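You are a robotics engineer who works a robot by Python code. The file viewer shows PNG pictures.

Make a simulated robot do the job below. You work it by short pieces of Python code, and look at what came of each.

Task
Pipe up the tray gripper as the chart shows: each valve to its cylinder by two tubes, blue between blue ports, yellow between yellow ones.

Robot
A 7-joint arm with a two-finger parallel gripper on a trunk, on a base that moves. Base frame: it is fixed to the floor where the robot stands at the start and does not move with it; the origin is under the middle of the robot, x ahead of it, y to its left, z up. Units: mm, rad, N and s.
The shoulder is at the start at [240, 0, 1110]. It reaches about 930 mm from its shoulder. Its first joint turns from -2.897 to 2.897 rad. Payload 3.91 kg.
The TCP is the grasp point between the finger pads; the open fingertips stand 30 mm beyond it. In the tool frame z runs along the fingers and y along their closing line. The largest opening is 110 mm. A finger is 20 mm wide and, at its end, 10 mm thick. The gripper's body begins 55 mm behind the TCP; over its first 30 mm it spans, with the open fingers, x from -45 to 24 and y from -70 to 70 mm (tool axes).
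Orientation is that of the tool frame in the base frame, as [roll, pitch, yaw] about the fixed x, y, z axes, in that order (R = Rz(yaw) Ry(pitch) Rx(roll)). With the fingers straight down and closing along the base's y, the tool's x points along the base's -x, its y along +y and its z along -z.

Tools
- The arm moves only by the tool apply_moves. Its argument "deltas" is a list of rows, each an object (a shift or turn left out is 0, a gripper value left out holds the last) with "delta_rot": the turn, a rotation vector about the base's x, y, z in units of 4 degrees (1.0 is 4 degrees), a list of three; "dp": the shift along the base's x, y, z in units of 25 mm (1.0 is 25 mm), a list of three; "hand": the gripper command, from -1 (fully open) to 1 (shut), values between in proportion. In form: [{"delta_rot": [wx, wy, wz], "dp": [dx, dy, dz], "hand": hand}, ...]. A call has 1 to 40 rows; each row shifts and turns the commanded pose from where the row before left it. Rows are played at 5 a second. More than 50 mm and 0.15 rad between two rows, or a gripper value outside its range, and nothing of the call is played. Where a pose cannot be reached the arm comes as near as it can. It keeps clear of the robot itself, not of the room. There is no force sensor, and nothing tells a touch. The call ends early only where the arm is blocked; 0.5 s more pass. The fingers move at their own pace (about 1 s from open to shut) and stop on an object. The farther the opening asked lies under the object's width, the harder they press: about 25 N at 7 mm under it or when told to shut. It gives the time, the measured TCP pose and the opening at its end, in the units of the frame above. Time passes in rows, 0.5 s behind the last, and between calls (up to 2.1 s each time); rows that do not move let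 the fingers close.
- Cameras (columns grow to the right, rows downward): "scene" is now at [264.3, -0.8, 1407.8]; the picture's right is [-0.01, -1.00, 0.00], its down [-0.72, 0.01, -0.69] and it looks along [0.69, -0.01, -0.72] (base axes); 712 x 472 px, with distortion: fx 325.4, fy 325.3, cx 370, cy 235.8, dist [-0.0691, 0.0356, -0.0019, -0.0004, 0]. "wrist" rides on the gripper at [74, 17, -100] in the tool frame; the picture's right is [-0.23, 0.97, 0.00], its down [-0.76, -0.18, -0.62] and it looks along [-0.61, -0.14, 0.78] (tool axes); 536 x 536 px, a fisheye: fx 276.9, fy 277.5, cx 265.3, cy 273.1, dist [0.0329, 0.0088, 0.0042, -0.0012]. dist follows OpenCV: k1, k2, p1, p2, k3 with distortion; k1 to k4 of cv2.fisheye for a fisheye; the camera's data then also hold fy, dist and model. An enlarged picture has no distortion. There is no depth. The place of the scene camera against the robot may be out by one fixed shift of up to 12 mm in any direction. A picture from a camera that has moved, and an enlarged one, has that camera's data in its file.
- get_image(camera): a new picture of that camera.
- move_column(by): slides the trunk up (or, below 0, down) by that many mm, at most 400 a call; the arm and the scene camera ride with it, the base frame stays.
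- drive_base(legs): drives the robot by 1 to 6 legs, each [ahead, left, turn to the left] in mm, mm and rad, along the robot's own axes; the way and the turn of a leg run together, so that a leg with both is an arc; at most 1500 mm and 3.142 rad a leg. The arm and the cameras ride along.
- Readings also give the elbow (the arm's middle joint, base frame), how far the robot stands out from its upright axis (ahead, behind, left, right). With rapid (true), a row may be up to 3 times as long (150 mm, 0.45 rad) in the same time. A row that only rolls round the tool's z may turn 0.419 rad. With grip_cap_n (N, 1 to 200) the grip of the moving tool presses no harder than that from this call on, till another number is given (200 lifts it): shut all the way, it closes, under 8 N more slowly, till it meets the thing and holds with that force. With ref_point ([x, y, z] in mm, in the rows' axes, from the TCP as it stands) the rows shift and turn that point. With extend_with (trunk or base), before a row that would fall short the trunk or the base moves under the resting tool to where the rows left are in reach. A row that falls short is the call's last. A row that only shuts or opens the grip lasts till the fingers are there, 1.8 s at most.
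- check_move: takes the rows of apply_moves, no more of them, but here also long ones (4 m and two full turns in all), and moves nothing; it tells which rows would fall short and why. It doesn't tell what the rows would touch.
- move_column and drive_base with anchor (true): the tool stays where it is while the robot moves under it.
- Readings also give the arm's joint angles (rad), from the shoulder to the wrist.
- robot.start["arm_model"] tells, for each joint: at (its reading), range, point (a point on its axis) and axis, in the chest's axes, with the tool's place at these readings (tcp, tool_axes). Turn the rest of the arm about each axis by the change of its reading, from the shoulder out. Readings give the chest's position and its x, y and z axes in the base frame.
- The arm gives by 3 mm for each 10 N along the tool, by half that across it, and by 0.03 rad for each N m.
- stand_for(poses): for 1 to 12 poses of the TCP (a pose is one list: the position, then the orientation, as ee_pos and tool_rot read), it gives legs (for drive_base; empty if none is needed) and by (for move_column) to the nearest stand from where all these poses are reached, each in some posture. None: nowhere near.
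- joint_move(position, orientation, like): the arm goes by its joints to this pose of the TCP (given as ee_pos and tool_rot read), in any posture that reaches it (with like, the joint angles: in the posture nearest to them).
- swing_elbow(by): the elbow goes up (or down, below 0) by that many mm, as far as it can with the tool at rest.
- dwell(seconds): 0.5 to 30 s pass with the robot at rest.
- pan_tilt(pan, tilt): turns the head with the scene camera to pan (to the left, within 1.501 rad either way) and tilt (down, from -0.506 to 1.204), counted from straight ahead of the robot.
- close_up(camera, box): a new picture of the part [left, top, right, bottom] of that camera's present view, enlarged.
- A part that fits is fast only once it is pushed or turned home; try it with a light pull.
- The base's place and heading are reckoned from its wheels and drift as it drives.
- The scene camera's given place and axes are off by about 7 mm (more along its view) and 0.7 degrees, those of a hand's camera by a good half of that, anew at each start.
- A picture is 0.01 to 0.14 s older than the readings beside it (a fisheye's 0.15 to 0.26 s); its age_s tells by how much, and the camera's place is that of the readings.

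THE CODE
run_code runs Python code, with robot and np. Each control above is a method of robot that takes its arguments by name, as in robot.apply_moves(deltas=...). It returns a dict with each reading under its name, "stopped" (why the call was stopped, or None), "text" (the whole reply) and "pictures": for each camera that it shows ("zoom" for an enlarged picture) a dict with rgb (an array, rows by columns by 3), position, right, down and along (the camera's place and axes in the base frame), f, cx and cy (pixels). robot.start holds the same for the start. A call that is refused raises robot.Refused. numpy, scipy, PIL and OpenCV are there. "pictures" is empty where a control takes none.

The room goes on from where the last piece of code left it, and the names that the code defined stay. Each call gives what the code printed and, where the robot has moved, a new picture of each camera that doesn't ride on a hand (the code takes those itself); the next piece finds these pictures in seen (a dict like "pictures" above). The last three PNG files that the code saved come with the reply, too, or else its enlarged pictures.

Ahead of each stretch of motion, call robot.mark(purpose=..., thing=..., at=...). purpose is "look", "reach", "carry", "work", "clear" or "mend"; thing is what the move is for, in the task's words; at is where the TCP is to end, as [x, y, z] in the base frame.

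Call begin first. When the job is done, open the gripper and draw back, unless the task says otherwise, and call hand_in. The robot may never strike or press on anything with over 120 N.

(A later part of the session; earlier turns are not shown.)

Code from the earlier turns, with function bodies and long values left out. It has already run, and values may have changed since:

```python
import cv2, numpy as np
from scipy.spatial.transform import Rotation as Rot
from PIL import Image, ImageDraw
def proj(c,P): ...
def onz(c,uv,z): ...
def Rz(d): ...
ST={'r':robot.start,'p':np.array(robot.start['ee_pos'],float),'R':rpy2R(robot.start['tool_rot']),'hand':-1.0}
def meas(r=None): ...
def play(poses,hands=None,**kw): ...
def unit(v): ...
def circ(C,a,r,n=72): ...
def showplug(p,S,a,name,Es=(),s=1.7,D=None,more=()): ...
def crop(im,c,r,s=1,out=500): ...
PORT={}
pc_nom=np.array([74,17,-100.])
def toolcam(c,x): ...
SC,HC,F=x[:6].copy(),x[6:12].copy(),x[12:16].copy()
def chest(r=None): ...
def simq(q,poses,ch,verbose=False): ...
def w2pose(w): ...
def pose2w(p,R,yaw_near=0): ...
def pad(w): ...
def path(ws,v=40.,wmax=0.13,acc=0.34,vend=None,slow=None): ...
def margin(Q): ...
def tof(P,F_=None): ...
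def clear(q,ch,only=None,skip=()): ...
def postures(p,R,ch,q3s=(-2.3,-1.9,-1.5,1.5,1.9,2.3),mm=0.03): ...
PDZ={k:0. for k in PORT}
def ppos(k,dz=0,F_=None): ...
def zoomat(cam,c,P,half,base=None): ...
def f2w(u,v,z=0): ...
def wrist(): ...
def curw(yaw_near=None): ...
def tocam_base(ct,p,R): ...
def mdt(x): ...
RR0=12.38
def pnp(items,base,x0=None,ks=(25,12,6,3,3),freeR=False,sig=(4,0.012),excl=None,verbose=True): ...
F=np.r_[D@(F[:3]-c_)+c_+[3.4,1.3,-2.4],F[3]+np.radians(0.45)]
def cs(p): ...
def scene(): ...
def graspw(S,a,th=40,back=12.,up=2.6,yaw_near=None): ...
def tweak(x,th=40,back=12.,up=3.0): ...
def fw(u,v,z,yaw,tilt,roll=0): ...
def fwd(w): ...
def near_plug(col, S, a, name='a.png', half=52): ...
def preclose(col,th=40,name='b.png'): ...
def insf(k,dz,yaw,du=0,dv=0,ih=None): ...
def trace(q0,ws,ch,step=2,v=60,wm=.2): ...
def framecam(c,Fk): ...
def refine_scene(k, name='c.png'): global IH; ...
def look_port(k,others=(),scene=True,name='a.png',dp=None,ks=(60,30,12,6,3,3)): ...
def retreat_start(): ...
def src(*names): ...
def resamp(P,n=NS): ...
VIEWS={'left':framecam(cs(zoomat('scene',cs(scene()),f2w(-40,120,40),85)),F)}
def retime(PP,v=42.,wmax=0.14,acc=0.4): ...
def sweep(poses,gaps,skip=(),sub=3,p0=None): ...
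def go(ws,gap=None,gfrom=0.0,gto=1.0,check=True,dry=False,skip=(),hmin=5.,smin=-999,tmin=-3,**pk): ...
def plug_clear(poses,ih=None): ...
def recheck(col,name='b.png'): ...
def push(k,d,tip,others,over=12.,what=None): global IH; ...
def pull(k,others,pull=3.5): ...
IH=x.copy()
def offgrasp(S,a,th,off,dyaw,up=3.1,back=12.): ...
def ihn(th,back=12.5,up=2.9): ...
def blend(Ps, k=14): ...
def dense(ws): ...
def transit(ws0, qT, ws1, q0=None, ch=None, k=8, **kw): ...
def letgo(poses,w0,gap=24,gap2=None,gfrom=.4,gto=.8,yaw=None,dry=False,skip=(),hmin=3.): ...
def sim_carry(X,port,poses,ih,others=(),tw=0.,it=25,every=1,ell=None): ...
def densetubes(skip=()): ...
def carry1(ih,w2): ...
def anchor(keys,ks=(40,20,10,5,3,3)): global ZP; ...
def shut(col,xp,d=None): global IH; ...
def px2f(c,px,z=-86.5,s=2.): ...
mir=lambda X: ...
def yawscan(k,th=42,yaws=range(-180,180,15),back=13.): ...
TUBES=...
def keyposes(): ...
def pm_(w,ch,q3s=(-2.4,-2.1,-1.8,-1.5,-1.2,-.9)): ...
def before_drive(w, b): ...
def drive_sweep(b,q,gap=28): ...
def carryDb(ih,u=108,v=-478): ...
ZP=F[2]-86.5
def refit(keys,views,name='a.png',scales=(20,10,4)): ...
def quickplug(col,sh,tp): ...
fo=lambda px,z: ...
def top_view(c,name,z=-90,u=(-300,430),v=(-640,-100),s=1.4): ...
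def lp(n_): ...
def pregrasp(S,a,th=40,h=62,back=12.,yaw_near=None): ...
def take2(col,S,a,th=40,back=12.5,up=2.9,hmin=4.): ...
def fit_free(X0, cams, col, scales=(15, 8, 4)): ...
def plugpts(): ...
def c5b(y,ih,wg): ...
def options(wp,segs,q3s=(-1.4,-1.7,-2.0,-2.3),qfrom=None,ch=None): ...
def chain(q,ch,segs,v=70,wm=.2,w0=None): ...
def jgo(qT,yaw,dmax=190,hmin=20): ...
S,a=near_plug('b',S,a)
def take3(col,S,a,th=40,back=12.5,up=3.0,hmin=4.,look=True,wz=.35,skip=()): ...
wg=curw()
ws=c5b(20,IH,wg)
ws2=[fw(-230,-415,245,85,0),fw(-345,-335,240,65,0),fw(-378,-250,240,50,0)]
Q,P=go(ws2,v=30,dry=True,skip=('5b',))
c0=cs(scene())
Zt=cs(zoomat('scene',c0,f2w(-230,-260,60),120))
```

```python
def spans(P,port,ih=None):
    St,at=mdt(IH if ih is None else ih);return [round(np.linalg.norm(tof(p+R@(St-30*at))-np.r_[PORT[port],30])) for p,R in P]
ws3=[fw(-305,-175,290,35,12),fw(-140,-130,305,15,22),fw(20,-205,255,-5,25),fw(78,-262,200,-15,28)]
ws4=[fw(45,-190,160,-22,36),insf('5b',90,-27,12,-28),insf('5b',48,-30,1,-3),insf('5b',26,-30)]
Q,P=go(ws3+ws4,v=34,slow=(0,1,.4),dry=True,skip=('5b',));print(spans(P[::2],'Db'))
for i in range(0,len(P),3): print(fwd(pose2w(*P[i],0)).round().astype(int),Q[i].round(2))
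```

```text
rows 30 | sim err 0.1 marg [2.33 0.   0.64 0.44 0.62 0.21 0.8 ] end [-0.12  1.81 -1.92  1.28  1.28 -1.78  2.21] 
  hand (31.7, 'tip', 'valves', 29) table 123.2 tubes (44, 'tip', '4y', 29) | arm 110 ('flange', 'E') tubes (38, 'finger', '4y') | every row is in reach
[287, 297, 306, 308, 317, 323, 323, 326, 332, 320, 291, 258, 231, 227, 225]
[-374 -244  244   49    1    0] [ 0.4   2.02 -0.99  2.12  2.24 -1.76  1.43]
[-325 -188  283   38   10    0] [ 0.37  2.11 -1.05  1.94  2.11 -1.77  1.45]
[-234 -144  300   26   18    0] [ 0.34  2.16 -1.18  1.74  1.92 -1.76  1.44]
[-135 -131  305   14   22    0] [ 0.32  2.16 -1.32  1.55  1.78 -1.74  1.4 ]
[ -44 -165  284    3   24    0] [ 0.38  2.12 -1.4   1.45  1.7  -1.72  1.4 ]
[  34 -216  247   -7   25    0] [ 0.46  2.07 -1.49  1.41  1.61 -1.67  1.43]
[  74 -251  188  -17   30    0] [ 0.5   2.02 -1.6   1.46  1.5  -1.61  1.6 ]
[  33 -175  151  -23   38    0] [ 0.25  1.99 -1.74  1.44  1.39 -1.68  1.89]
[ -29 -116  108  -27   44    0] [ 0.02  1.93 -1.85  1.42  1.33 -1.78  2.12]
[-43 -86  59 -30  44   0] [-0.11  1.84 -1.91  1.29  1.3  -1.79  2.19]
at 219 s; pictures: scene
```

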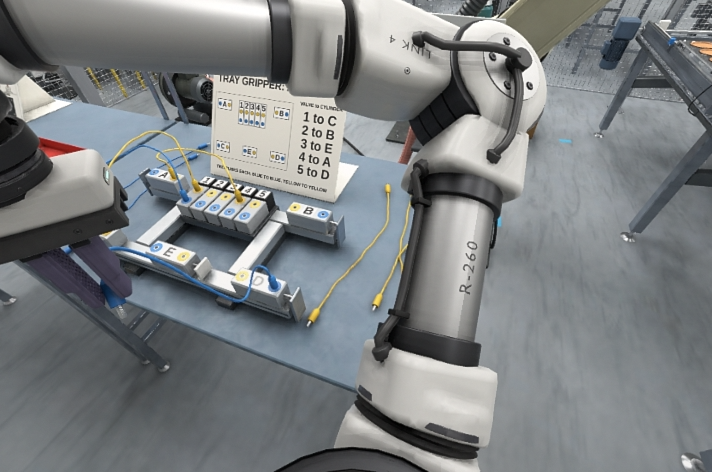

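```python
ws3=[fw(-265,-115,262,25,12),fw(-90,-92,240,-5,20),fw(70,-170,180,-30,22),fw(122,-250,135,-38,24)]
Q,P=go(ws3,v=36,dry=True,skip=('5b',));print(spans(P[::2],'Db'))
robot.mark(purpose='carry',thing='blue tube plug to valve 5 blue port',at=[float(v) for v in w2pose(pad(insf('5b',26,10)))[0]])
r=go(ws3,v=36,skip=('5b',))
c0=cs(scene());Zt=cs(zoomat('scene',c0,f2w(-60,-240,60),100));Image.fromarray(Zt['rgb']).resize((1424,950),Image.LANCZOS).save('a.png')
Image.fromarray(wrist()['rgb']).resize((804,804),Image.LANCZOS).save('b.png')
```

```text
rows 21 | sim err 0.1 marg [2.47 0.01 0.75 0.44 0.62 0.25 1.27] end [ 0.3   1.96 -1.82  1.08  1.61 -1.62  1.74] 
  hand (138.4, 'tip', 'chart', 20) table 222.9 tubes (170, 'tip', '4y', 14) | arm 216 ('flange', 'chart') tubes (171, 'finger', '4y') | every row is in reach
[285, 286, 290, 290, 288, 295, 303, 312, 325, 335, 339]
rows 21 | sim err 0.1 marg [2.47 0.01 0.75 0.44 0.62 0.25 1.27] end [ 0.3   1.96 -1.82  1.08  1.61 -1.62  1.74] 
  hand (138.4, 'tip', 'chart', 20) table 222.9 tubes (170, 'tip', '4y', 14) | arm 216 ('flange', 'chart') tubes (171, 'finger', '4y') | every row is in reach
t 223.9 pos [1041.6, -275.8, 1102.5] rot [-3.14, 0.417, 2.585] gap 12.3 q [0.312, 1.871, -1.669, 1.07, 1.468, -1.707, 1.728] elbow [811.8, -556.5, 1256.6] chest [390.1, -685.8, 1153.9] stopped None
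   err [-1.308  0.459 -0.01 ] [-0.014  0.135 -0.106]
at 224 s; pictures: scene, a.png, b.png
```

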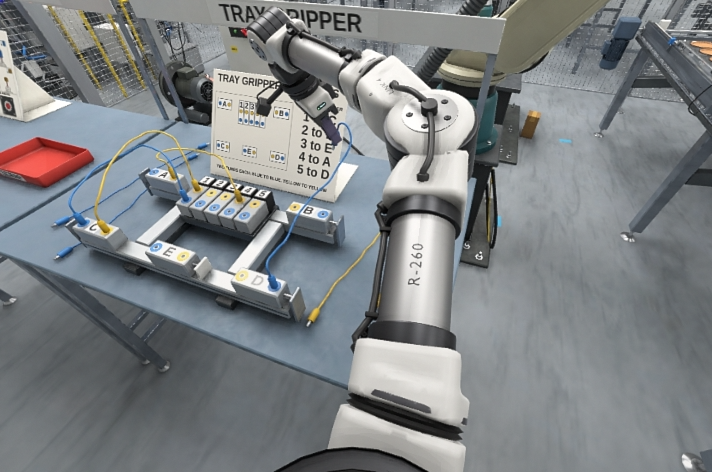

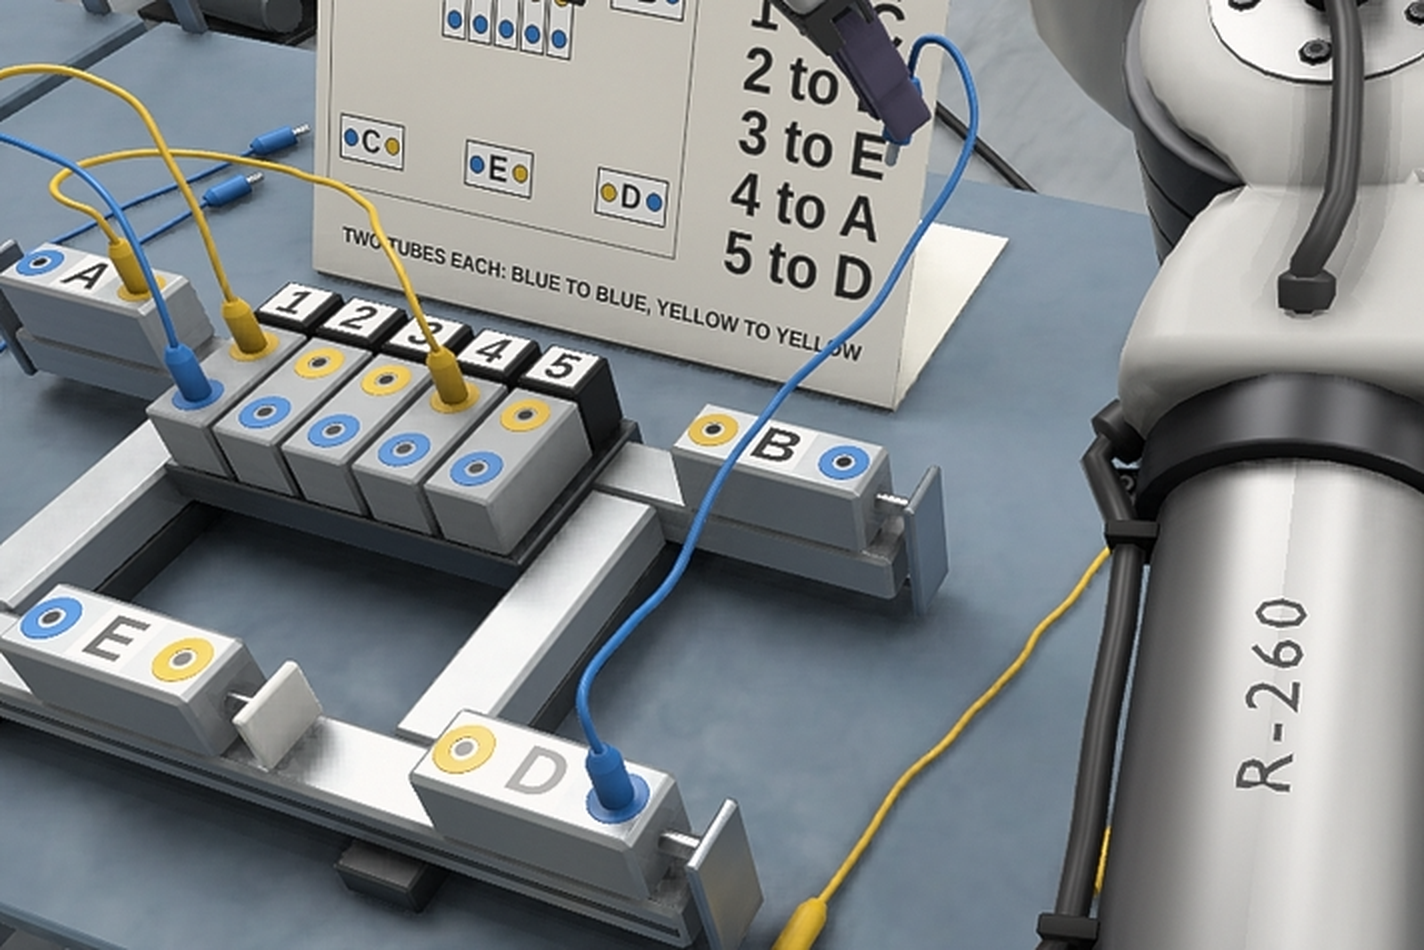

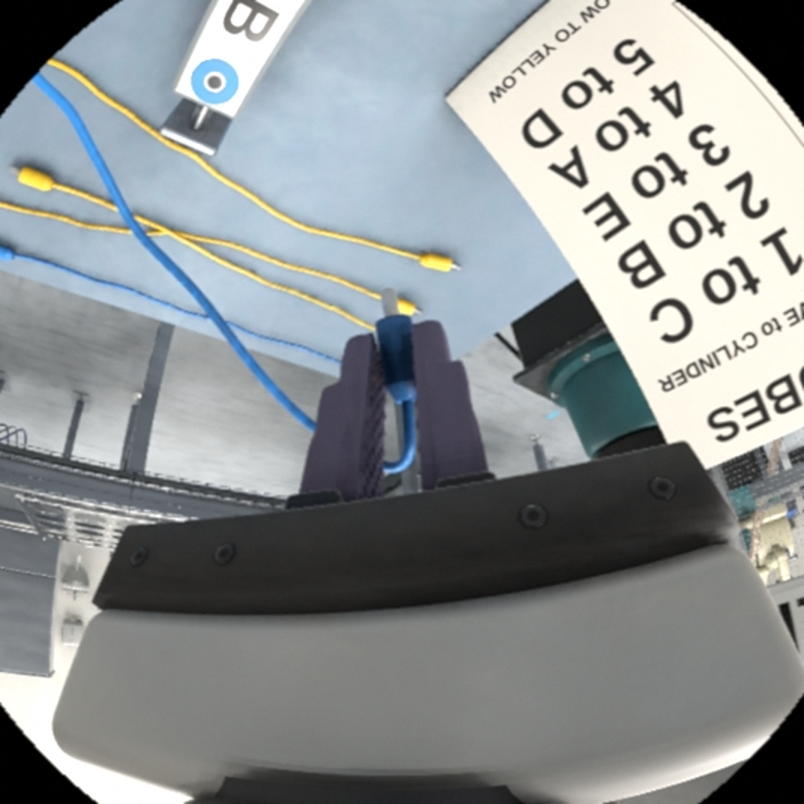

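```python
ws4=[fw(65,-190,135,-30,34),insf('5b',88,-20,18,-30),insf('5b',48,-16,1,-3),insf('5b',26,-15)]
r=go(ws4,v=32,slow=(0,1,.4),skip=('5b',))
x=recheck('b')
ST['off']=np.zeros(3);oth=('5y','4b','3b','3y')
d,tip,Zh=look_port('5b',oth)
Zt=cs(zoomat('scene',cs(scene()),f2w(-80,-190,40),85));Image.fromarray(Zt['rgb']).resize((1068,712),Image.LANCZOS).save('c.png')
```

```text
rows 13 | sim err 0.1 marg [2.55 0.23 0.69 1.06 1.4  0.26 0.91] end [ 0.    1.82 -1.87  1.49  1.17 -1.67  2.09] 
  hand (31.7, 'tip', 'valves', 12) table 123.2 tubes (44, 'tip', '4y', 12) | arm 108 ('flange', 'E') tubes (42, 'finger', '4y') | every row is in reach
t 226.8 pos [847.8, -132.6, 999.4] rot [3.134, 0.775, 2.982] gap 12.3 q [-0.005, 1.82, -1.878, 1.485, 1.173, -1.672, 2.094] elbow [779.7, -452.2, 1231.4] chest [390.8, -686.2, 1155.2] stopped None
   err [-1.609 -0.417 -0.461] [-0.032 -0.227 -0.02 ]
in hand: shoulder [ 6.506 -0.545 40.91 ] angle 43.95 side -0.80 | tips 12.4 behind shoulder, axis 2.9 below tips, y at grip -0.29 e 0.18 118
pnp [ 4.78   1.04  -3.165 -0.    -0.013  0.002] [('5b', 110, 0.42), ('5y', 92, 0.58), ('4b', 110, 0.46), ('3b', 110, 0.35), ('3y', 111, 0.41)]
shoulder - port [-2.019  3.434 28.02 ] tip [-2.039  3.445 14.526] | tool - commanded [-1.922  3.704  2.023]
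at 227 s; pictures: scene, b.png, a.png, c.png
```

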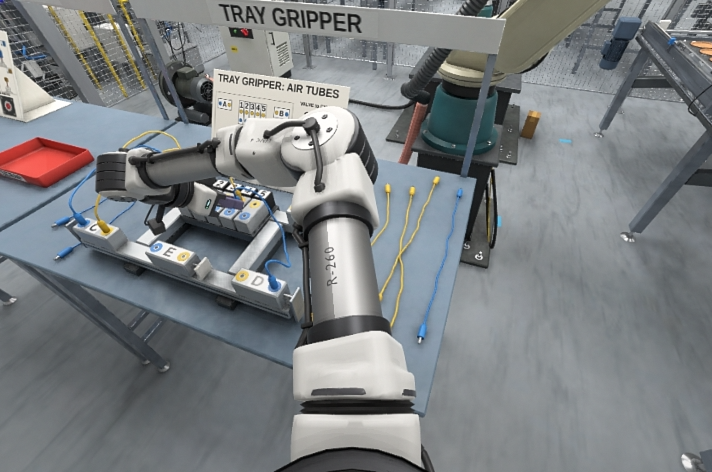

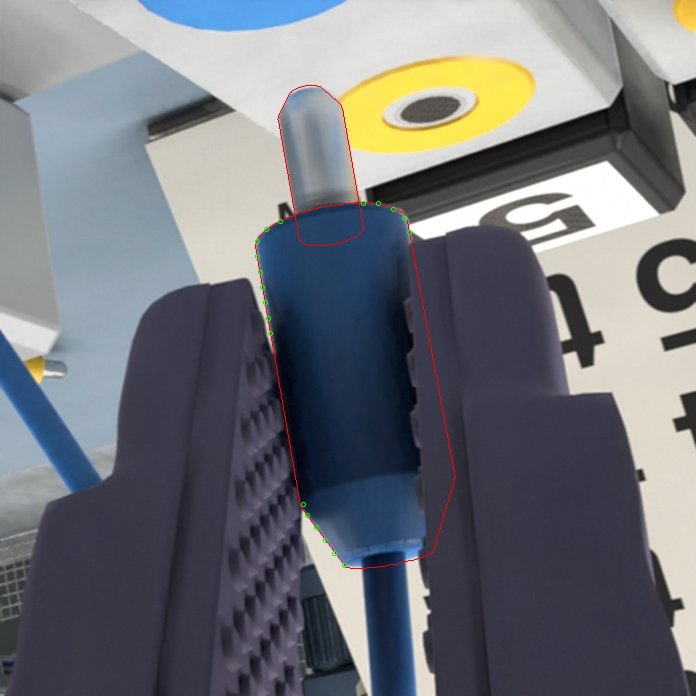

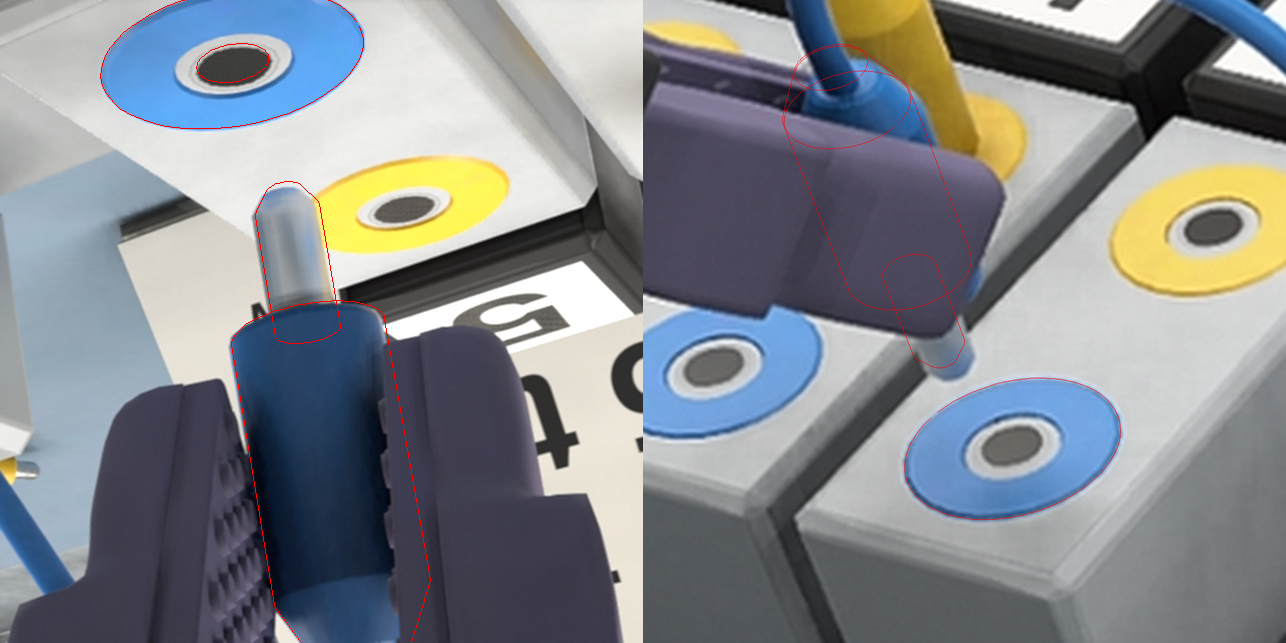

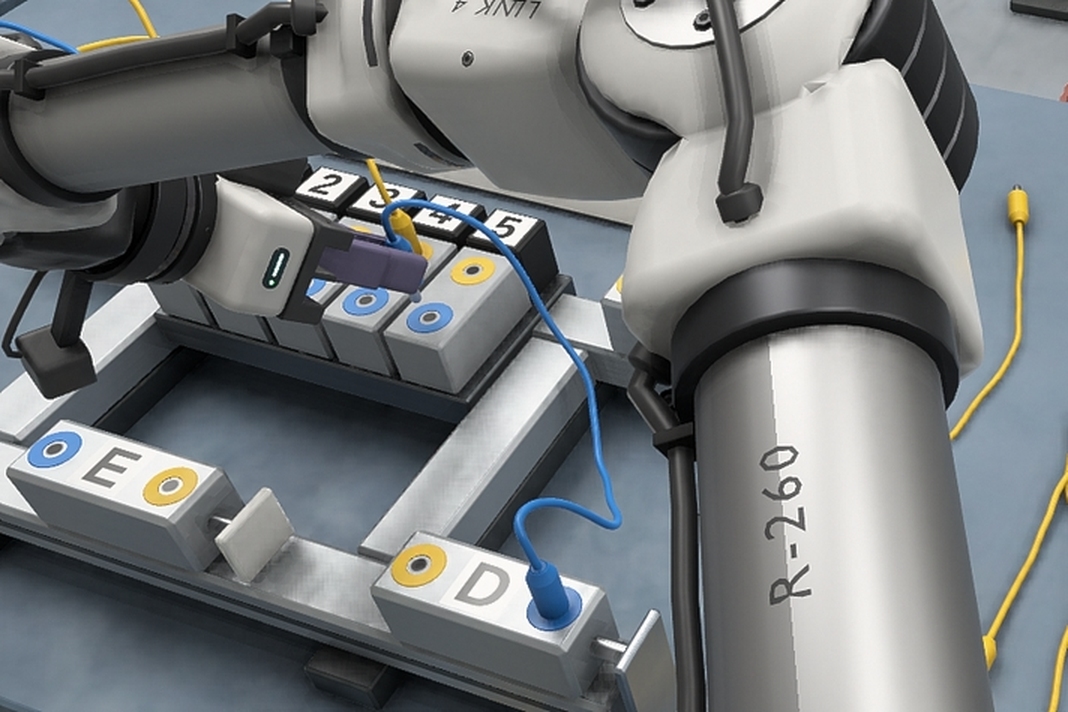

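```python
IH=x.copy();d,tip,Zh=look_port('5b',oth,scene=False,dp=ST['lastoff'],ks=(12,6,3,3))
d,tip=refine_scene('5b','b.png');print(IH)
```

```text
pnp [ 1.474 -0.055  0.041 -0.    -0.012  0.002] [('5b', 111, 0.37), ('5y', 94, 0.52), ('4b', 111, 0.47), ('3b', 110, 0.33), ('3y', 110, 0.48)]
shoulder - port [-1.358  2.859 27.883] tip [-1.343  2.749 14.39 ] | tool - commanded [-1.899  3.666  2.006]
range 0.06 across 1.04 e 0.93 n 27
shoulder - port [-1.358  2.859 27.883]
[ 6.506 -0.545 40.91   0.767 -0.014]
at 227 s; pictures: a.png, b.png
```

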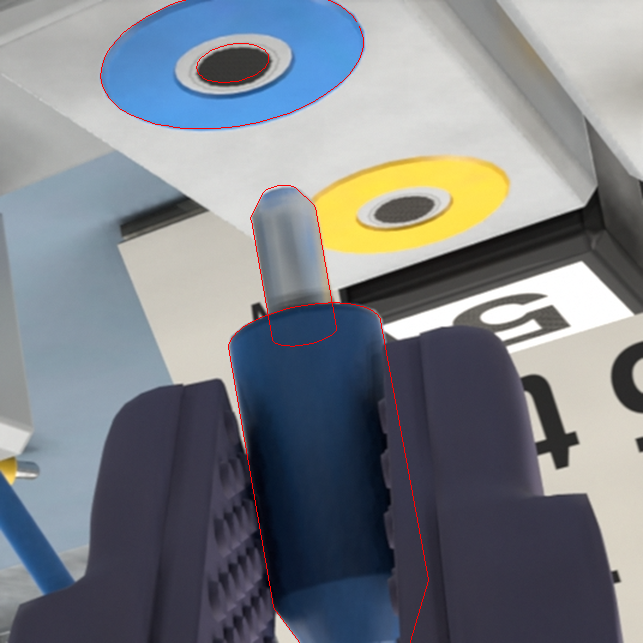

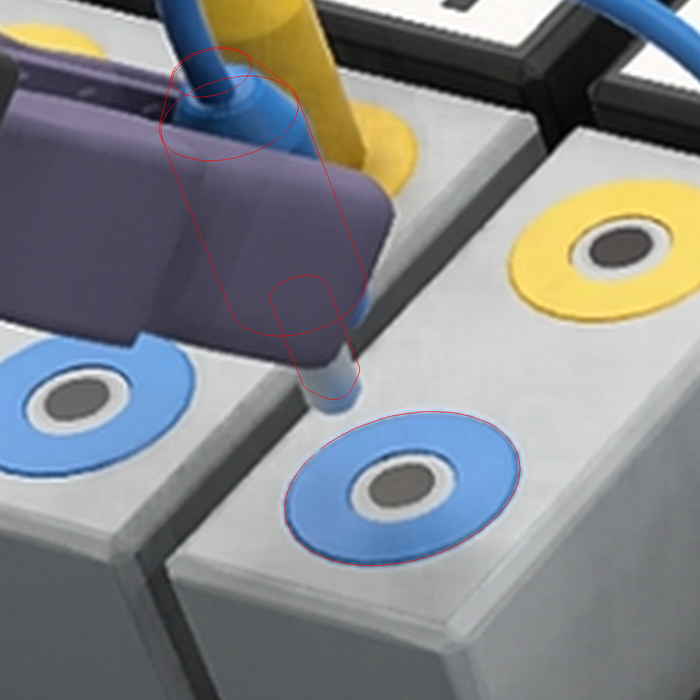

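```python
g=robot.get_image(camera='wrist');print({k:v for k,v in g['pictures']['wrist'].items() if k in('age_s','position')},g.get('time_s'),g.get('ee_pos'))
g2=robot.get_image(camera='scene');print({k:v for k,v in g2['pictures']['scene'].items() if k in('age_s','position')},g2.get('time_s'))
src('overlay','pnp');print(PDZ)
pt,Rt_=ST['tool'];Zs=zoomat('scene',cs(scene()),ppos('5b',15),39)
x_,cc,_=pnp([(k,Zs) for k in('5b','5y','4b','3b')],cs,ks=(8,4,3),sig=(1,0.001));c_=cc[0]
g_=12.3/2;Fp=[np.array([[x1,s*y1,z1] for x1,y1,z1 in((10,g_+10,8),(10,g_+10,30),(-10,g_+10,30),(-10,g_+10,8))])@Rt_.T+pt for s in(1,-1)]
crop(showplug(c_,Rt_@mdt(IH)[0]+pt,Rt_@mdt(IH)[1],None,s=4,more=[proj(c_,f_) for f_ in Fp]+[proj(c_,circ(ppos(k),[0,0,1],RR0)) for k in('5b','5y','4b')]),proj(c_,ppos('5b',20)),100,4,900).save('a.png')
```

```text
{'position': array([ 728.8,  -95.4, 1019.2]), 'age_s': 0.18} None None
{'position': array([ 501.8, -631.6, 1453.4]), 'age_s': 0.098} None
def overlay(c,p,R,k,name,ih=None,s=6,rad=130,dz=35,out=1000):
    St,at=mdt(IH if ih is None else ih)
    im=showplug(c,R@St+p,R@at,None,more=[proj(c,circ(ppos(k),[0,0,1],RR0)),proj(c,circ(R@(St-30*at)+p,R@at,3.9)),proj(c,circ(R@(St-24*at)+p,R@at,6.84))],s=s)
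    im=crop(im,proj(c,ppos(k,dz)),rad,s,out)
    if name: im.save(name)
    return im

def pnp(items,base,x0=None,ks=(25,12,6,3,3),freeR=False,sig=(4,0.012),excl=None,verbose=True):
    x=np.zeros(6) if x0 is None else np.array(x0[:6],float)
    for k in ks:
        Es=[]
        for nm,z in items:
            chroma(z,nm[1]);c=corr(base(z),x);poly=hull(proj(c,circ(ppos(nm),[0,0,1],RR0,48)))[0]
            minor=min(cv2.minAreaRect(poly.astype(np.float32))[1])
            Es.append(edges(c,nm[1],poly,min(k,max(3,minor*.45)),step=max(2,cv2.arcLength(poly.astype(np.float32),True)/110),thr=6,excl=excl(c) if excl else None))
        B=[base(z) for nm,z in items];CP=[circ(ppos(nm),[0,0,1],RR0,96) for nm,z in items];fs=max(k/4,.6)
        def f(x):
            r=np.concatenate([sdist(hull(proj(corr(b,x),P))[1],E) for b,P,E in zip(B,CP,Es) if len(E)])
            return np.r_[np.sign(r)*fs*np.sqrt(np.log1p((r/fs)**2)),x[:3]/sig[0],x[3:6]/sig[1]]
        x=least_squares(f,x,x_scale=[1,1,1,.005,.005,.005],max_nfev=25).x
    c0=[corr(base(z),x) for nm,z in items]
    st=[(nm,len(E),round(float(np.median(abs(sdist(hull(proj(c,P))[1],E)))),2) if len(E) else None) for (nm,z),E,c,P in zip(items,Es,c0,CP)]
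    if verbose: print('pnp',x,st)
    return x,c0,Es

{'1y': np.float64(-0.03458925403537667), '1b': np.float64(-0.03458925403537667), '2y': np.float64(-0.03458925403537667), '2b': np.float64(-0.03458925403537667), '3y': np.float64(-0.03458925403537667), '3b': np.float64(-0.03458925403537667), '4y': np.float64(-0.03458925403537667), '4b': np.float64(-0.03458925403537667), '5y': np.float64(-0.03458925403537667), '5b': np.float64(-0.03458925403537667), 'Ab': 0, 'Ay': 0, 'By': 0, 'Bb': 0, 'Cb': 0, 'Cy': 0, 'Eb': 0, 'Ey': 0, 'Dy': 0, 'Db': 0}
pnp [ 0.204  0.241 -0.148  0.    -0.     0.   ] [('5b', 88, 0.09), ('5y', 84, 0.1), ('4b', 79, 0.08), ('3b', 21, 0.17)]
at 227 s; pictures: a.png
```

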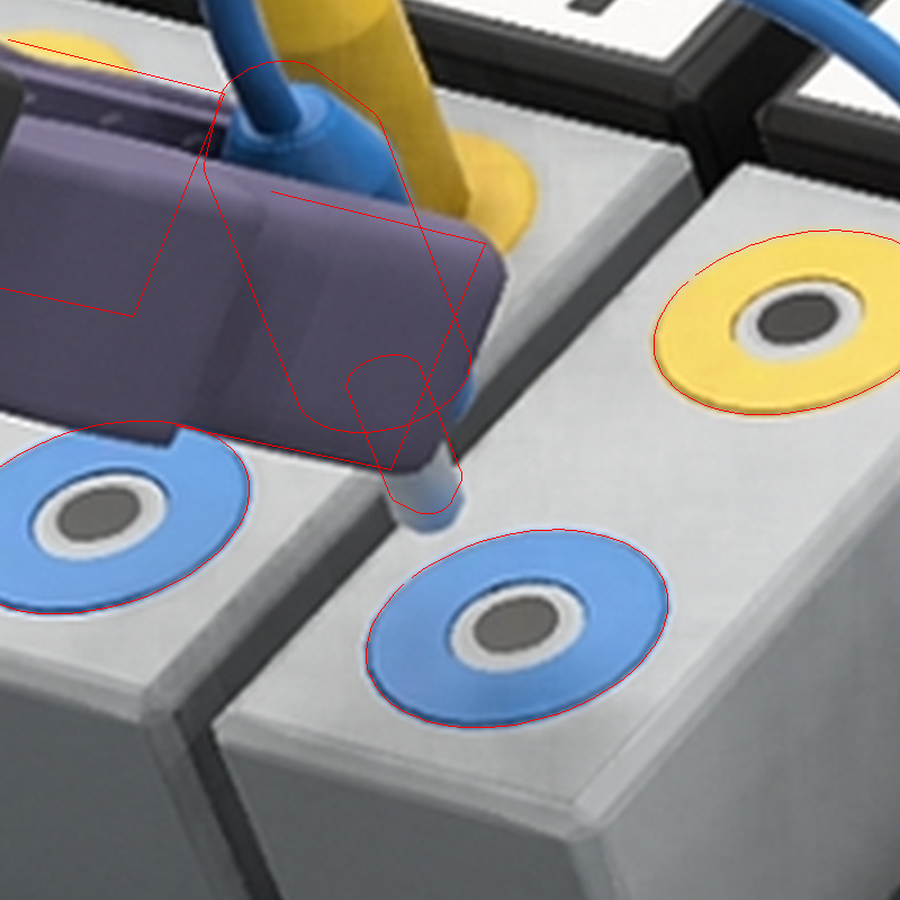

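```python
d[2]-=2;tip[2]-=2;ST['lastoff'][2]-=2
_play0=play
def play(poses,hands=None,settle=True,**kw):
    poses=list(poses)
    if settle and len(poses)<40:
        poses.append(poses[-1]);hands=None if hands is None else list(hands)+[hands[-1]]
    return _play0(poses,hands,**kw)
hh=push('5b',d,tip,oth,over=12,what='blue tube plug into valve 5 blue port',skip=('5b',))
if abs(hh)<0.9: pull('5b',oth)
```

```text
tilt fix 0.0 hand (32.3, 'cam', 'E', 4) (41, 'tip', '4y', 1)
t 228.7 pos [849.7, -134.8, 974.1] rot [3.129, 0.797, 2.974] gap 12.3 q [-0.016, 1.787, -1.922, 1.485, 1.133, -1.655, 2.133] elbow [777.9, -450.7, 1222.1] chest [388.5, -688.0, 1155.5] stopped None
   err [-1.06   0.187 12.122] [-0.038 -1.504 -0.276]
pnp [ 0.921 -2.686 -0.21  -0.018 -0.01   0.009] [('5b', 46, 0.21), ('5y', 16, 0.82), ('4b', 110, 0.54), ('3b', 111, 0.44), ('3y', 110, 0.87)]
shoulder - port [ 0.295 -0.143 -0.008] tip [  0.566  -0.247 -13.499] | tool - commanded [-2.228  3.495 11.549]
plug stands -0.18 over the port (e 0.12 n 71)
t 229.4 pos [851.8, -134.9, 975.7] rot [3.137, 0.766, 2.984] gap 12.3 q [0.0, 1.791, -1.901, 1.491, 1.152, -1.651, 2.112] elbow [777.4, -454.6, 1223.0] chest [389.8, -686.6, 1154.5] stopped None
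   err [ 1.04   0.087 -1.778] [-0.072  0.302 -0.025]
pnp [ 1.252 -1.329  0.072 -0.009 -0.011  0.004] [('5b', 45, 0.24), ('5y', 16, 0.72), ('4b', 110, 0.49), ('3b', 110, 0.39), ('3y', 111, 0.85)]
shoulder - port [ 0.327 -0.079  0.017] tip [  0.466  -0.199 -13.475] | tool - commanded [-1.874  3.572 -3.698]
plug stands -0.12 over the port (e 0.13 n 71)
HOLDS | pull taken up 3.7 mm
at 229 s; pictures: scene, a.png, b.png
```

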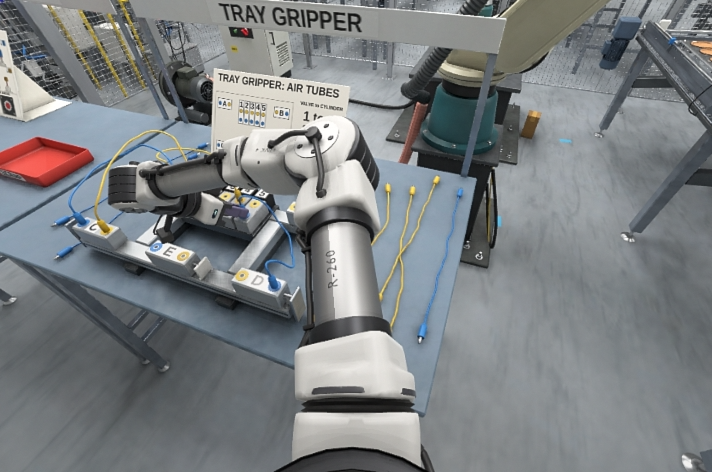

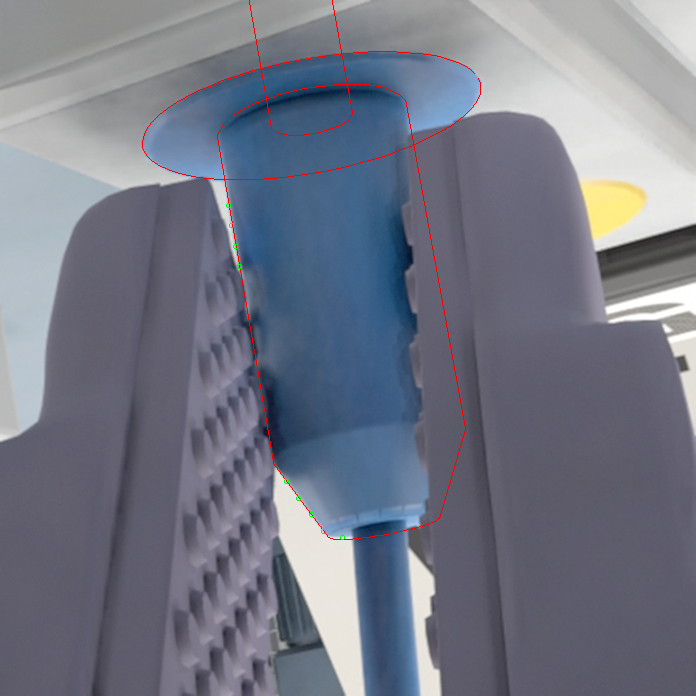

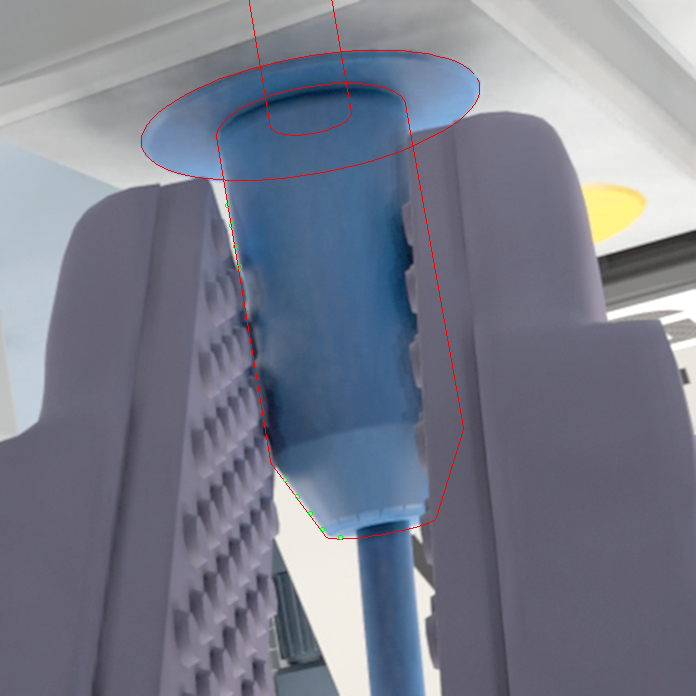

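```python
c0=cs(scene());Zt=cs(zoomat('scene',c0,f2w(-90,-180,20),70));VIEWS['r2']=framecam(Zt,F);VIEWS['w']=framecam(tocam_base(toolcam(wrist(),HC),*ST['tool']),F)
TUBES['5b']=resamp([[-189,-252,30],[-182,-245,55],[-160,-250,50],[-135,-262,15],[-105,-240,-10],[-70,-205,0],[-45,-165,30],[-38,-125,62],[-41,-95,58],[-42,-84,30]])
refit(['5b'],['r2','w'],scales=(25,12,5));print(np.linalg.norm(np.diff(TUBES['5b'],axis=0),axis=1).sum(),TUBES['5b'].round().astype(int).tolist())
```

```text
5b [[-189, -252, 30], [-176, -275, 67], [-146, -274, 24], [-105, -239, 1], [-58, -200, 0], [-23, -150, 1], [-14, -115, 38], [-47, -86, 48]]
430.11909617320447 [[-189, -252, 30], [-189, -251, 49], [-184, -257, 67], [-176, -275, 67], [-164, -286, 57], [-155, -282, 40], [-146, -274, 24], [-134, -263, 12], [-120, -252, 5], [-105, -239, 1], [-88, -228, 0], [-72, -215, -1], [-58, -200, 0], [-47, -183, 0], [-36, -166, 1], [-23, -150, 1], [-15, -135, 10], [-10, -118, 19], [-14, -115, 38], [-24, -105, 50], [-36, -95, 58], [-47, -86, 48], [-42, -84, 30]]
at 229 s; pictures: a.png
```

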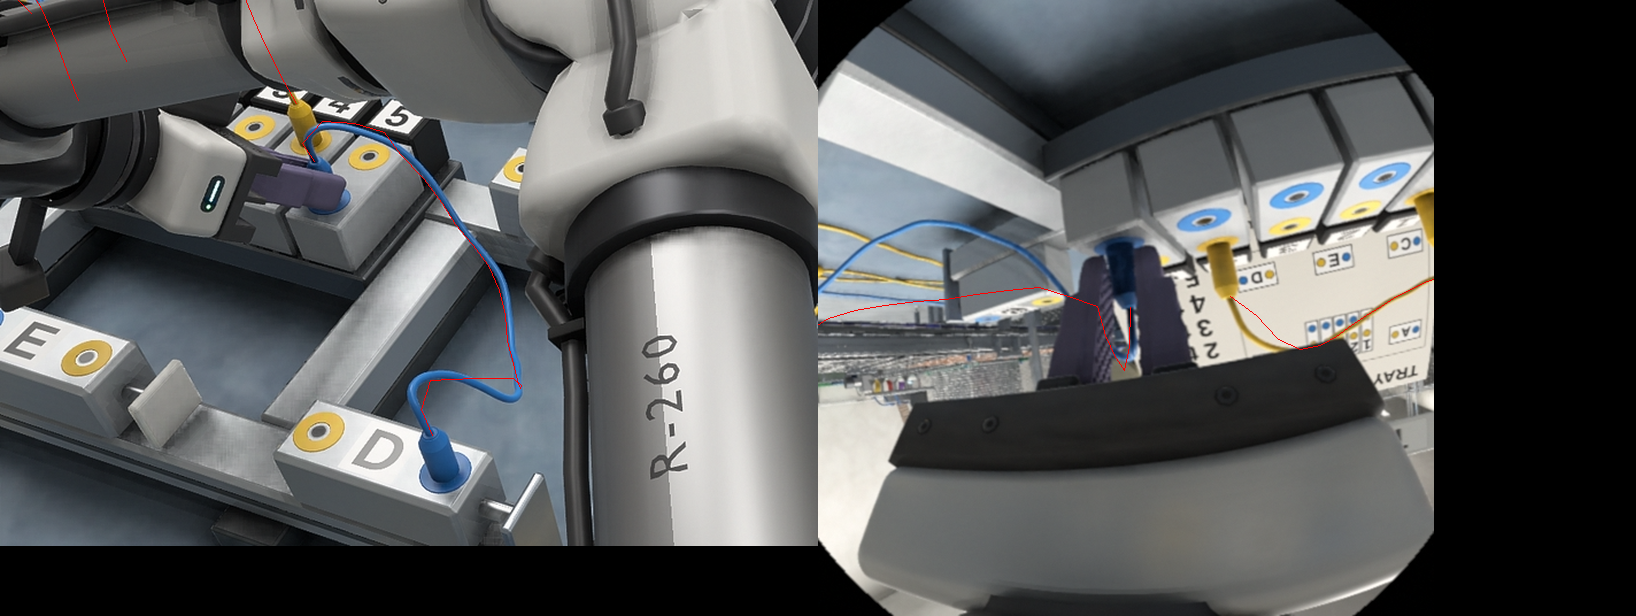

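```python
def byrays(c,picks,s=1.15): return np.array([onz(c,np.array(p[:2])/s,p[2]) for p in picks])
X0=resamp(np.vstack([[-189,-252,30],byrays(VIEWS['r2'],[(413,395,50),(440,375,48),(490,392,20),(519,396,-5),(510,340,-35),(506,290,-40),(470,240,-22),(425,170,22),(375,132,52),(320,125,58)]),[-42,-84,30]]))
print(X0[::2].round().astype(int).tolist(),np.linalg.norm(np.diff(X0,axis=0),axis=1).sum());TUBES['5b']=X0
refit(['5b'],['r2','w'],scales=(8,4))
yawscan('Dy');yawscan('5y');yawscan('By')
```

```text
[[-189, -252, 30], [-169, -247, 48], [-150, -259, 20], [-127, -259, -9], [-101, -239, -27], [-73, -215, -36], [-41, -195, -40], [-26, -166, -23], [-20, -148, 9], [-24, -131, 43], [-37, -101, 58], [-42, -84, 30]] 408.7786290649895
5b [[-189, -252, 30], [-159, -268, 38], [-129, -258, -9], [-94, -229, -44], [-48, -195, -51], [-19, -158, -20], [-4, -114, 13], [-34, -88, 47]]
Dy 42 -180:40/40 -165:40/40 -150:10/40 -135:8/40 -120:40/40 -105:40/40 -90:40/40 -75:40/40 -60:40/40 -45:40/40 -30:40/40 -15:40/40 0:40/40 15:40/40 30:36/40 45:25/40 60:12/40 75:7/40 90:6/40 105:7/40 120:6/40 135:10/40 150:19/40 165:35/40
5y 42 -180:1/34 -165:4/36 -150:3/37 -90:0/27 0:0/23 60:0/22 75:1/21 90:-1/22 105:-1/23 120:-1/24 135:-1/27 150:0/29 165:1/32
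By 42 -180:39/40 -165:37/40 -150:35/40 -135:33/40 -120:28/40 -105:18/40 -90:1/33 -75:3/32 -60:21/40 -45:18/40 -30:15/40 -15:20/40 0:26/40 15:29/40 30:27/40 45:32/40 60:35/40 75:38/40 90:40/40 105:40/40 120:40/40 135:40/40 150:40/40 165:40/40
at 229 s; pictures: a.png
```

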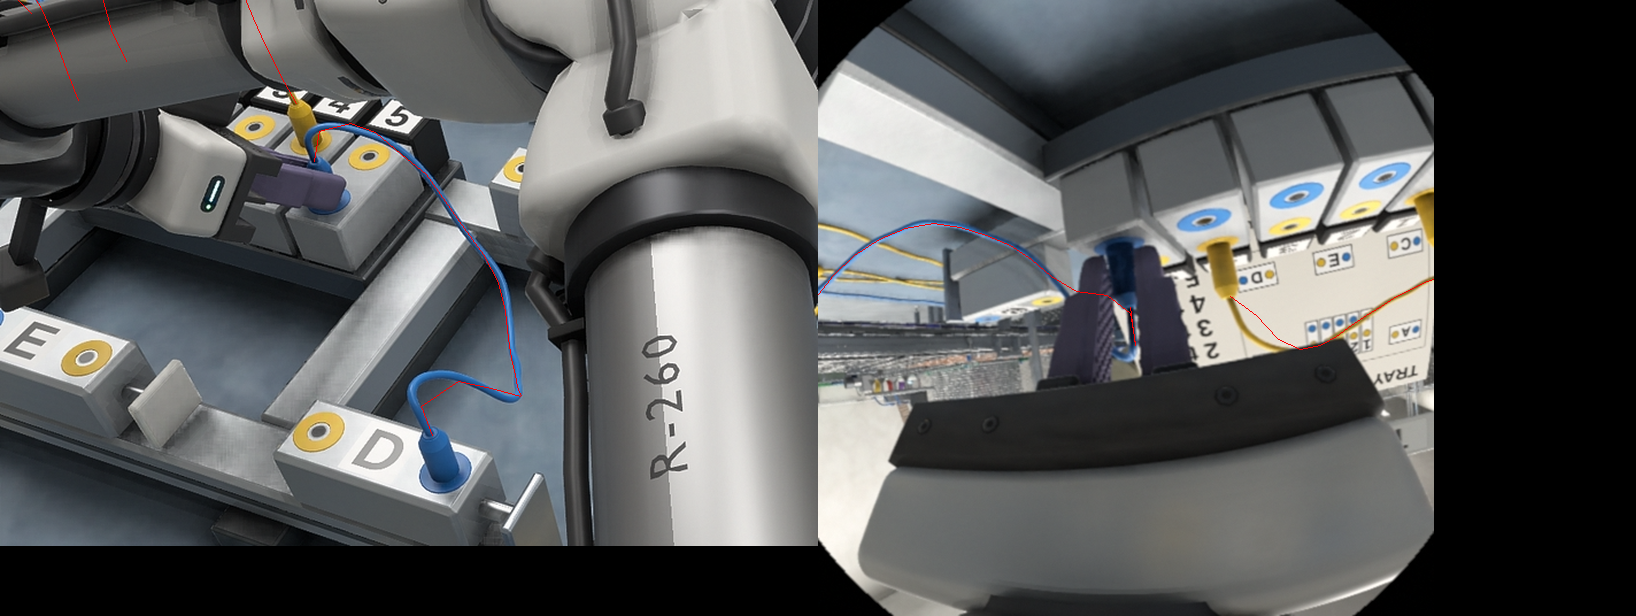

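```python
ch=chest();q=ST['r']['joint angles'];w_,zt=retreat_start();print(fwd(w_))
S,a=lp('YR1n');wp=pregrasp(S,a,42,yaw_near=0);wg=graspw(S,a,42,12.5,3,yaw_near=0);ih=ihn(42)
def cBy(ih,wg,y=-20): 
    u,v=fwd(wg)[:2];return [fw(u-4,v,-40,-3,-44),fw(u-18,v+5,60,-5,-10),fw(u-8,v+45,112,-12,20),fw(-50,-280,110,-22,38),insf('By',62,y,-8,-14,ih),insf('By',26,y,ih=ih)]
wr=[w_,w_+np.r_[-20*zt+[0,0,16],0,0,0],fw(-85,-95,125,-12,34)]
Q,E=simq(q,path(wr),ch);print(E.max(),Q[-1].round(2))
res=options(wp,[('g',[wg]),('c',cBy(ih,wg))],qfrom=Q[-1])
print('second end')
wg2=fw(235,-448,-83,145,-48)
def c2y(ih,wg2,y=368):
    u,v,_,y0=fwd(wg2)[:4];return [fw(u-12,v+12,-35,y0,-46),fw(205,-340,90,y0+15,-35),fw(185,-170,165,200,-22),fw(140,-10,170,255,-5),fw(65,55,140,315,18),insf('2y',85,y-12,14,4,ih),insf('2y',48,y-2,1,0,ih),insf('2y',26,y,ih=ih)]
res2=options(wg2+[0,0,62,0,0,0],[('g',[wg2]),('c',c2y(ih,wg2))])
```

```text
[-43.2 -86.7  12.4 -15.   44.2   0.3]
0.0405794715418271 [ 0.1   1.93 -1.67  1.56  1.39 -1.73  1.98]
[ 0.89  1.51 -1.7   1.44  2.23 -1.9   1.05] g:0/0.15(J6)/0.9/69/0.0 c:0/0.21(J6)/1.1/116/0.2 [ 0.22  1.92 -1.94  1.6   1.26 -1.55  2.08] {'dev': 41, 'len': 382, 'hand': ((36.1, 'body', 'pB', 17), 62.3, (63, 'tip', '5b', 2))}
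[ 0.89  1.51 -1.7   1.44 -0.91  1.9  -2.09] g:0/0.15(J6)/0.9/69/0.0 c:0/0.21(J6)/1.1/116/0.2 [ 0.22  1.92 -1.94  1.6  -1.88  1.55 -1.06] {'dev': 178, 'len': 710, 'hand': ((40.8, 'body', 'pB', 21), 62.7, (46, 'tip', '5b', 20))}
[ 0.81  1.75 -2.    1.44  2.48 -1.71  0.86] g:0/0.34(J6)/0.8/69/0.1 c:0/0.31(J4)/1.1/116/0.3 [ 0.21  1.95 -1.97  1.6   1.29 -1.52  2.09] {'dev': 38, 'len': 380, 'hand': ((35.5, 'body', 'pB', 17), 62.5, (63, 'tip', '5b', 2))}
[ 0.81  1.75 -2.    1.44 -0.66  1.71 -2.28] g:0/0.34(J6)/0.8/69/0.1 c:0/0.31(J4)/1.1/116/0.3 [ 0.21  1.95 -1.97  1.6  -1.85  1.52 -1.05] {'dev': 175, 'len': 673, 'hand': ((34.4, 'body', 'pB', 21), 62.7, (30, 'tip', '5b', 16))}
[ 0.68  1.95 -2.3   1.44  2.73 -1.6   0.66] g:0/0.16(J5)/0.7/69/0.1 c:0/0.17(J5)/1.2/116/0.3 [ 0.21  1.95 -1.97  1.6   1.29 -1.52  2.09] {'dev': 34, 'len': 378, 'hand': ((35.6, 'body', 'pB', 17), 62.5, (53, 'tip', '5b', 10))}
[ 0.68  1.95 -2.3   1.44 -0.41  1.6  -2.48] g:0/0.46(J6)/0.7/69/0.1 c:0/0.31(J4)/1.1/116/0.3 [ 0.21  1.95 -1.97  1.6  -1.85  1.52 -1.05] {'dev': 169, 'len': 650, 'hand': ((23.4, 'finger', 'B', 19), 60.3, (9, 'tip', '5b', 16))}
second end
at 229 s; pictures: none, as the robot has not moved
```

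```python
def wd(w,ch=None):
    ch=ch or chest();p,R=w2pose(pad(w));return round(np.linalg.norm(p-205*R[:,2]-ch[0]-ch[1]@[100,0,0]))
print([wd(w) for w in [wg2]+c2y(ih,wg2)])
def c2y(ih,wg2,y=372):
    u,v,_,y0=fwd(wg2)[:4];return [fw(u-12,v+12,-35,y0,-46),fw(195,-340,85,y0+12,-40),fw(170,-180,140,190,-40),fw(120,-30,150,250,-25),fw(55,45,135,320,12),insf('2y',85,y-12,14,4,ih),insf('2y',48,y-2,1,0,ih),insf('2y',26,y,ih=ih)]
print([wd(w) for w in [wg2]+c2y(ih,wg2)])
res2=options(wg2+[0,0,62,0,0,0],[('g',[wg2]),('c',c2y(ih,wg2))])
for q0 in postures(*w2pose(wg2),ch,(-1.9,),0.05):
    if q0[5]>0: trace(q0,[wg2]+c2y(ih,wg2),ch,step=3)
```

```text
[628, 614, 623, 704, 830, 836, 696, 660, 654]
[628, 614, 606, 620, 727, 815, 686, 651, 646]
   [ 222 -434  -31  505  -46] [ 0.64  1.6  -1.83  1.31 -2.28  1.44  1.78] 0 [-132 -615  217]
   [ 191 -317   97  521  -40] [ 0.55  1.76 -1.65  1.35 -2.06  1.49  1.52] 0 [-133 -580  281]
   [ 167 -167  141  194  -40] [ 0.41  1.78 -1.56  1.27 -1.97  1.27  1.05] 0 [-134 -529  288]
   [140 -74 148 227 -33] [ 0.22  1.73 -1.44  0.95 -1.68  1.21  0.29] 0 [-140 -465  274]
   [112 -17 150 259 -22] [-0.19  1.77 -1.45  0.21 -1.44  1.44 -0.61] 29 [-204 -333  288]
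   [ 85  24 145 289  -7] [-0.22  1.77 -1.56  0.21 -1.36  1.48 -0.75] 185 [-210 -325  285]
   [ 57  45 136 318  11] [-0.22  1.78 -1.81  0.21 -1.17  1.48 -0.75] 398 [-208 -325  281]
   [ 30  47 120 343  34] [-0.22  1.77 -1.87  0.21 -1.17  1.48 -0.75] 583 [-207 -325  276]
   [ -3  42  38 372  42] [-0.23  1.93 -2.21  1.13 -1.73  1.11 -1.54] 0 [-216 -331  321]
at 229 s; pictures: none, as the robot has not moved
```

```python
def rollw(wa,wb,f,turn):
    # way point between two, with the tool's axis swung straight over and the roll going the given way round
    (pa,Ra),(pb,Rb)=w2pose(pad(wa)),w2pose(pad(wb));ax=np.cross(Ra[:,2],Rb[:,2]);rv=unit(ax)*np.arctan2(np.linalg.norm(ax),Ra[:,2]@Rb[:,2]);M=(Rot.from_rotvec(rv).as_matrix()@Ra).T@Rb
    ang=np.arctan2(M[1,0],M[0,0])
    if ang*turn>0 and abs(ang)>.5: ang-=2*np.pi*np.sign(ang)   # yaw grows as the roll about the downward z shrinks
    return Rot.from_rotvec(rv*f).as_matrix()@Ra@Rz(np.degrees(ang*f))
def rollpath(wa,wb,turn,mid=None,n=60):
    wa,wb=pad(wa),pad(wb);out=[]
    for f in np.linspace(0,1,n):
        t=wa[:3]*(1-f)+wb[:3]*f+(0 if mid is None else 4*f*(1-f)*(np.array(mid)-(wa[:3]+wb[:3])/2));R=rollw(wa,wb,f,turn);out.append((t-30*R[:,2],R))
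    return out
def flow(parts,k=8,**kw):
    D=[]
    for p in parts: D+=p if not D else p[1:]
    return retime(blend(D,k),**kw)
def p2y(ih,wg2,y=375):
    u,v,_,y0=fwd(wg2)[:4];A=[wg2,fw(u-12,v+12,-35,y0,-46),fw(195,-350,110,y0+15,-42),fw(165,-210,215,195,-40)];B=[fw(55,38,140,y-10,38),insf('2y',80,y-4,12,2,ih),insf('2y',48,y,1,0,ih),insf('2y',26,y,ih=ih)]
    return flow([dense(A),rollpath(A[-1],B[0],+1,f2w(135,-55,205)),dense(B)],v=40,wmax=.145)
P2=p2y(ih,wg2);print(len(P2))
for q0 in postures(*w2pose(wg2),ch,(-1.9,),0.05):
    Q2,E2=simq(q0,P2,ch);print(q0.round(2),E2.max().round(),margin(Q2).min(0).round(2),Q2[-1].round(2),min(clear(q_,ch) for q_ in Q2[3:]))
print(sweep(P2,13,p0=P2[0]),spans(P2[::3],'By',ih))
qT=res[2];Pr=path(wr,v=36,slow=(1,0,.45));Q=letgo(Pr,w_,22,28,dry=True,skip=('5b','valves'))
```

```text
36
[ 0.62  1.53 -1.9   1.24  0.78 -1.36 -1.32] 674.0 [2.22 0.26 0.68 0.29 1.56 0.22 0.13] [ 0.15  1.9  -1.62  2.27  1.03 -1.69 -2.87] (np.float64(118.92013788846184), 'body', 'pB')
[ 0.62  1.53 -1.9   1.24 -2.37  1.36  1.82] 0.0 [2.22 0.26 0.66 0.6  0.51 0.52 1.17] [-0.12  1.78 -1.91  1.17 -1.99  1.24 -1.62] (np.float64(68.41317825683477), 'cam', 'E')
((21.7, 'tip', 'plug 1y', 35), 12.2, (26, 'tip', '1y', 35)) [339, 281, 236, 221, 225, 228, 234, 240, 246, 250, 253, 232]
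rows 10 | sim err 0.0 marg [2.76 0.23 0.67 1.   1.47 0.28 0.89] end [ 0.1   1.93 -1.67  1.56  1.39 -1.73  1.98] 
  hand (33.8, 'tip', 'plug 4y', 0) (20.4, 'tip', 'plug 5b', 0) table 98.9 tubes (40, 'tip', '4y', 0) (20, 'tip', '5b', 0) | arm 87 ('flange', 'E') tubes (43, 'finger', '4y') | every row is in reach
at 229 s; pictures: scene
```

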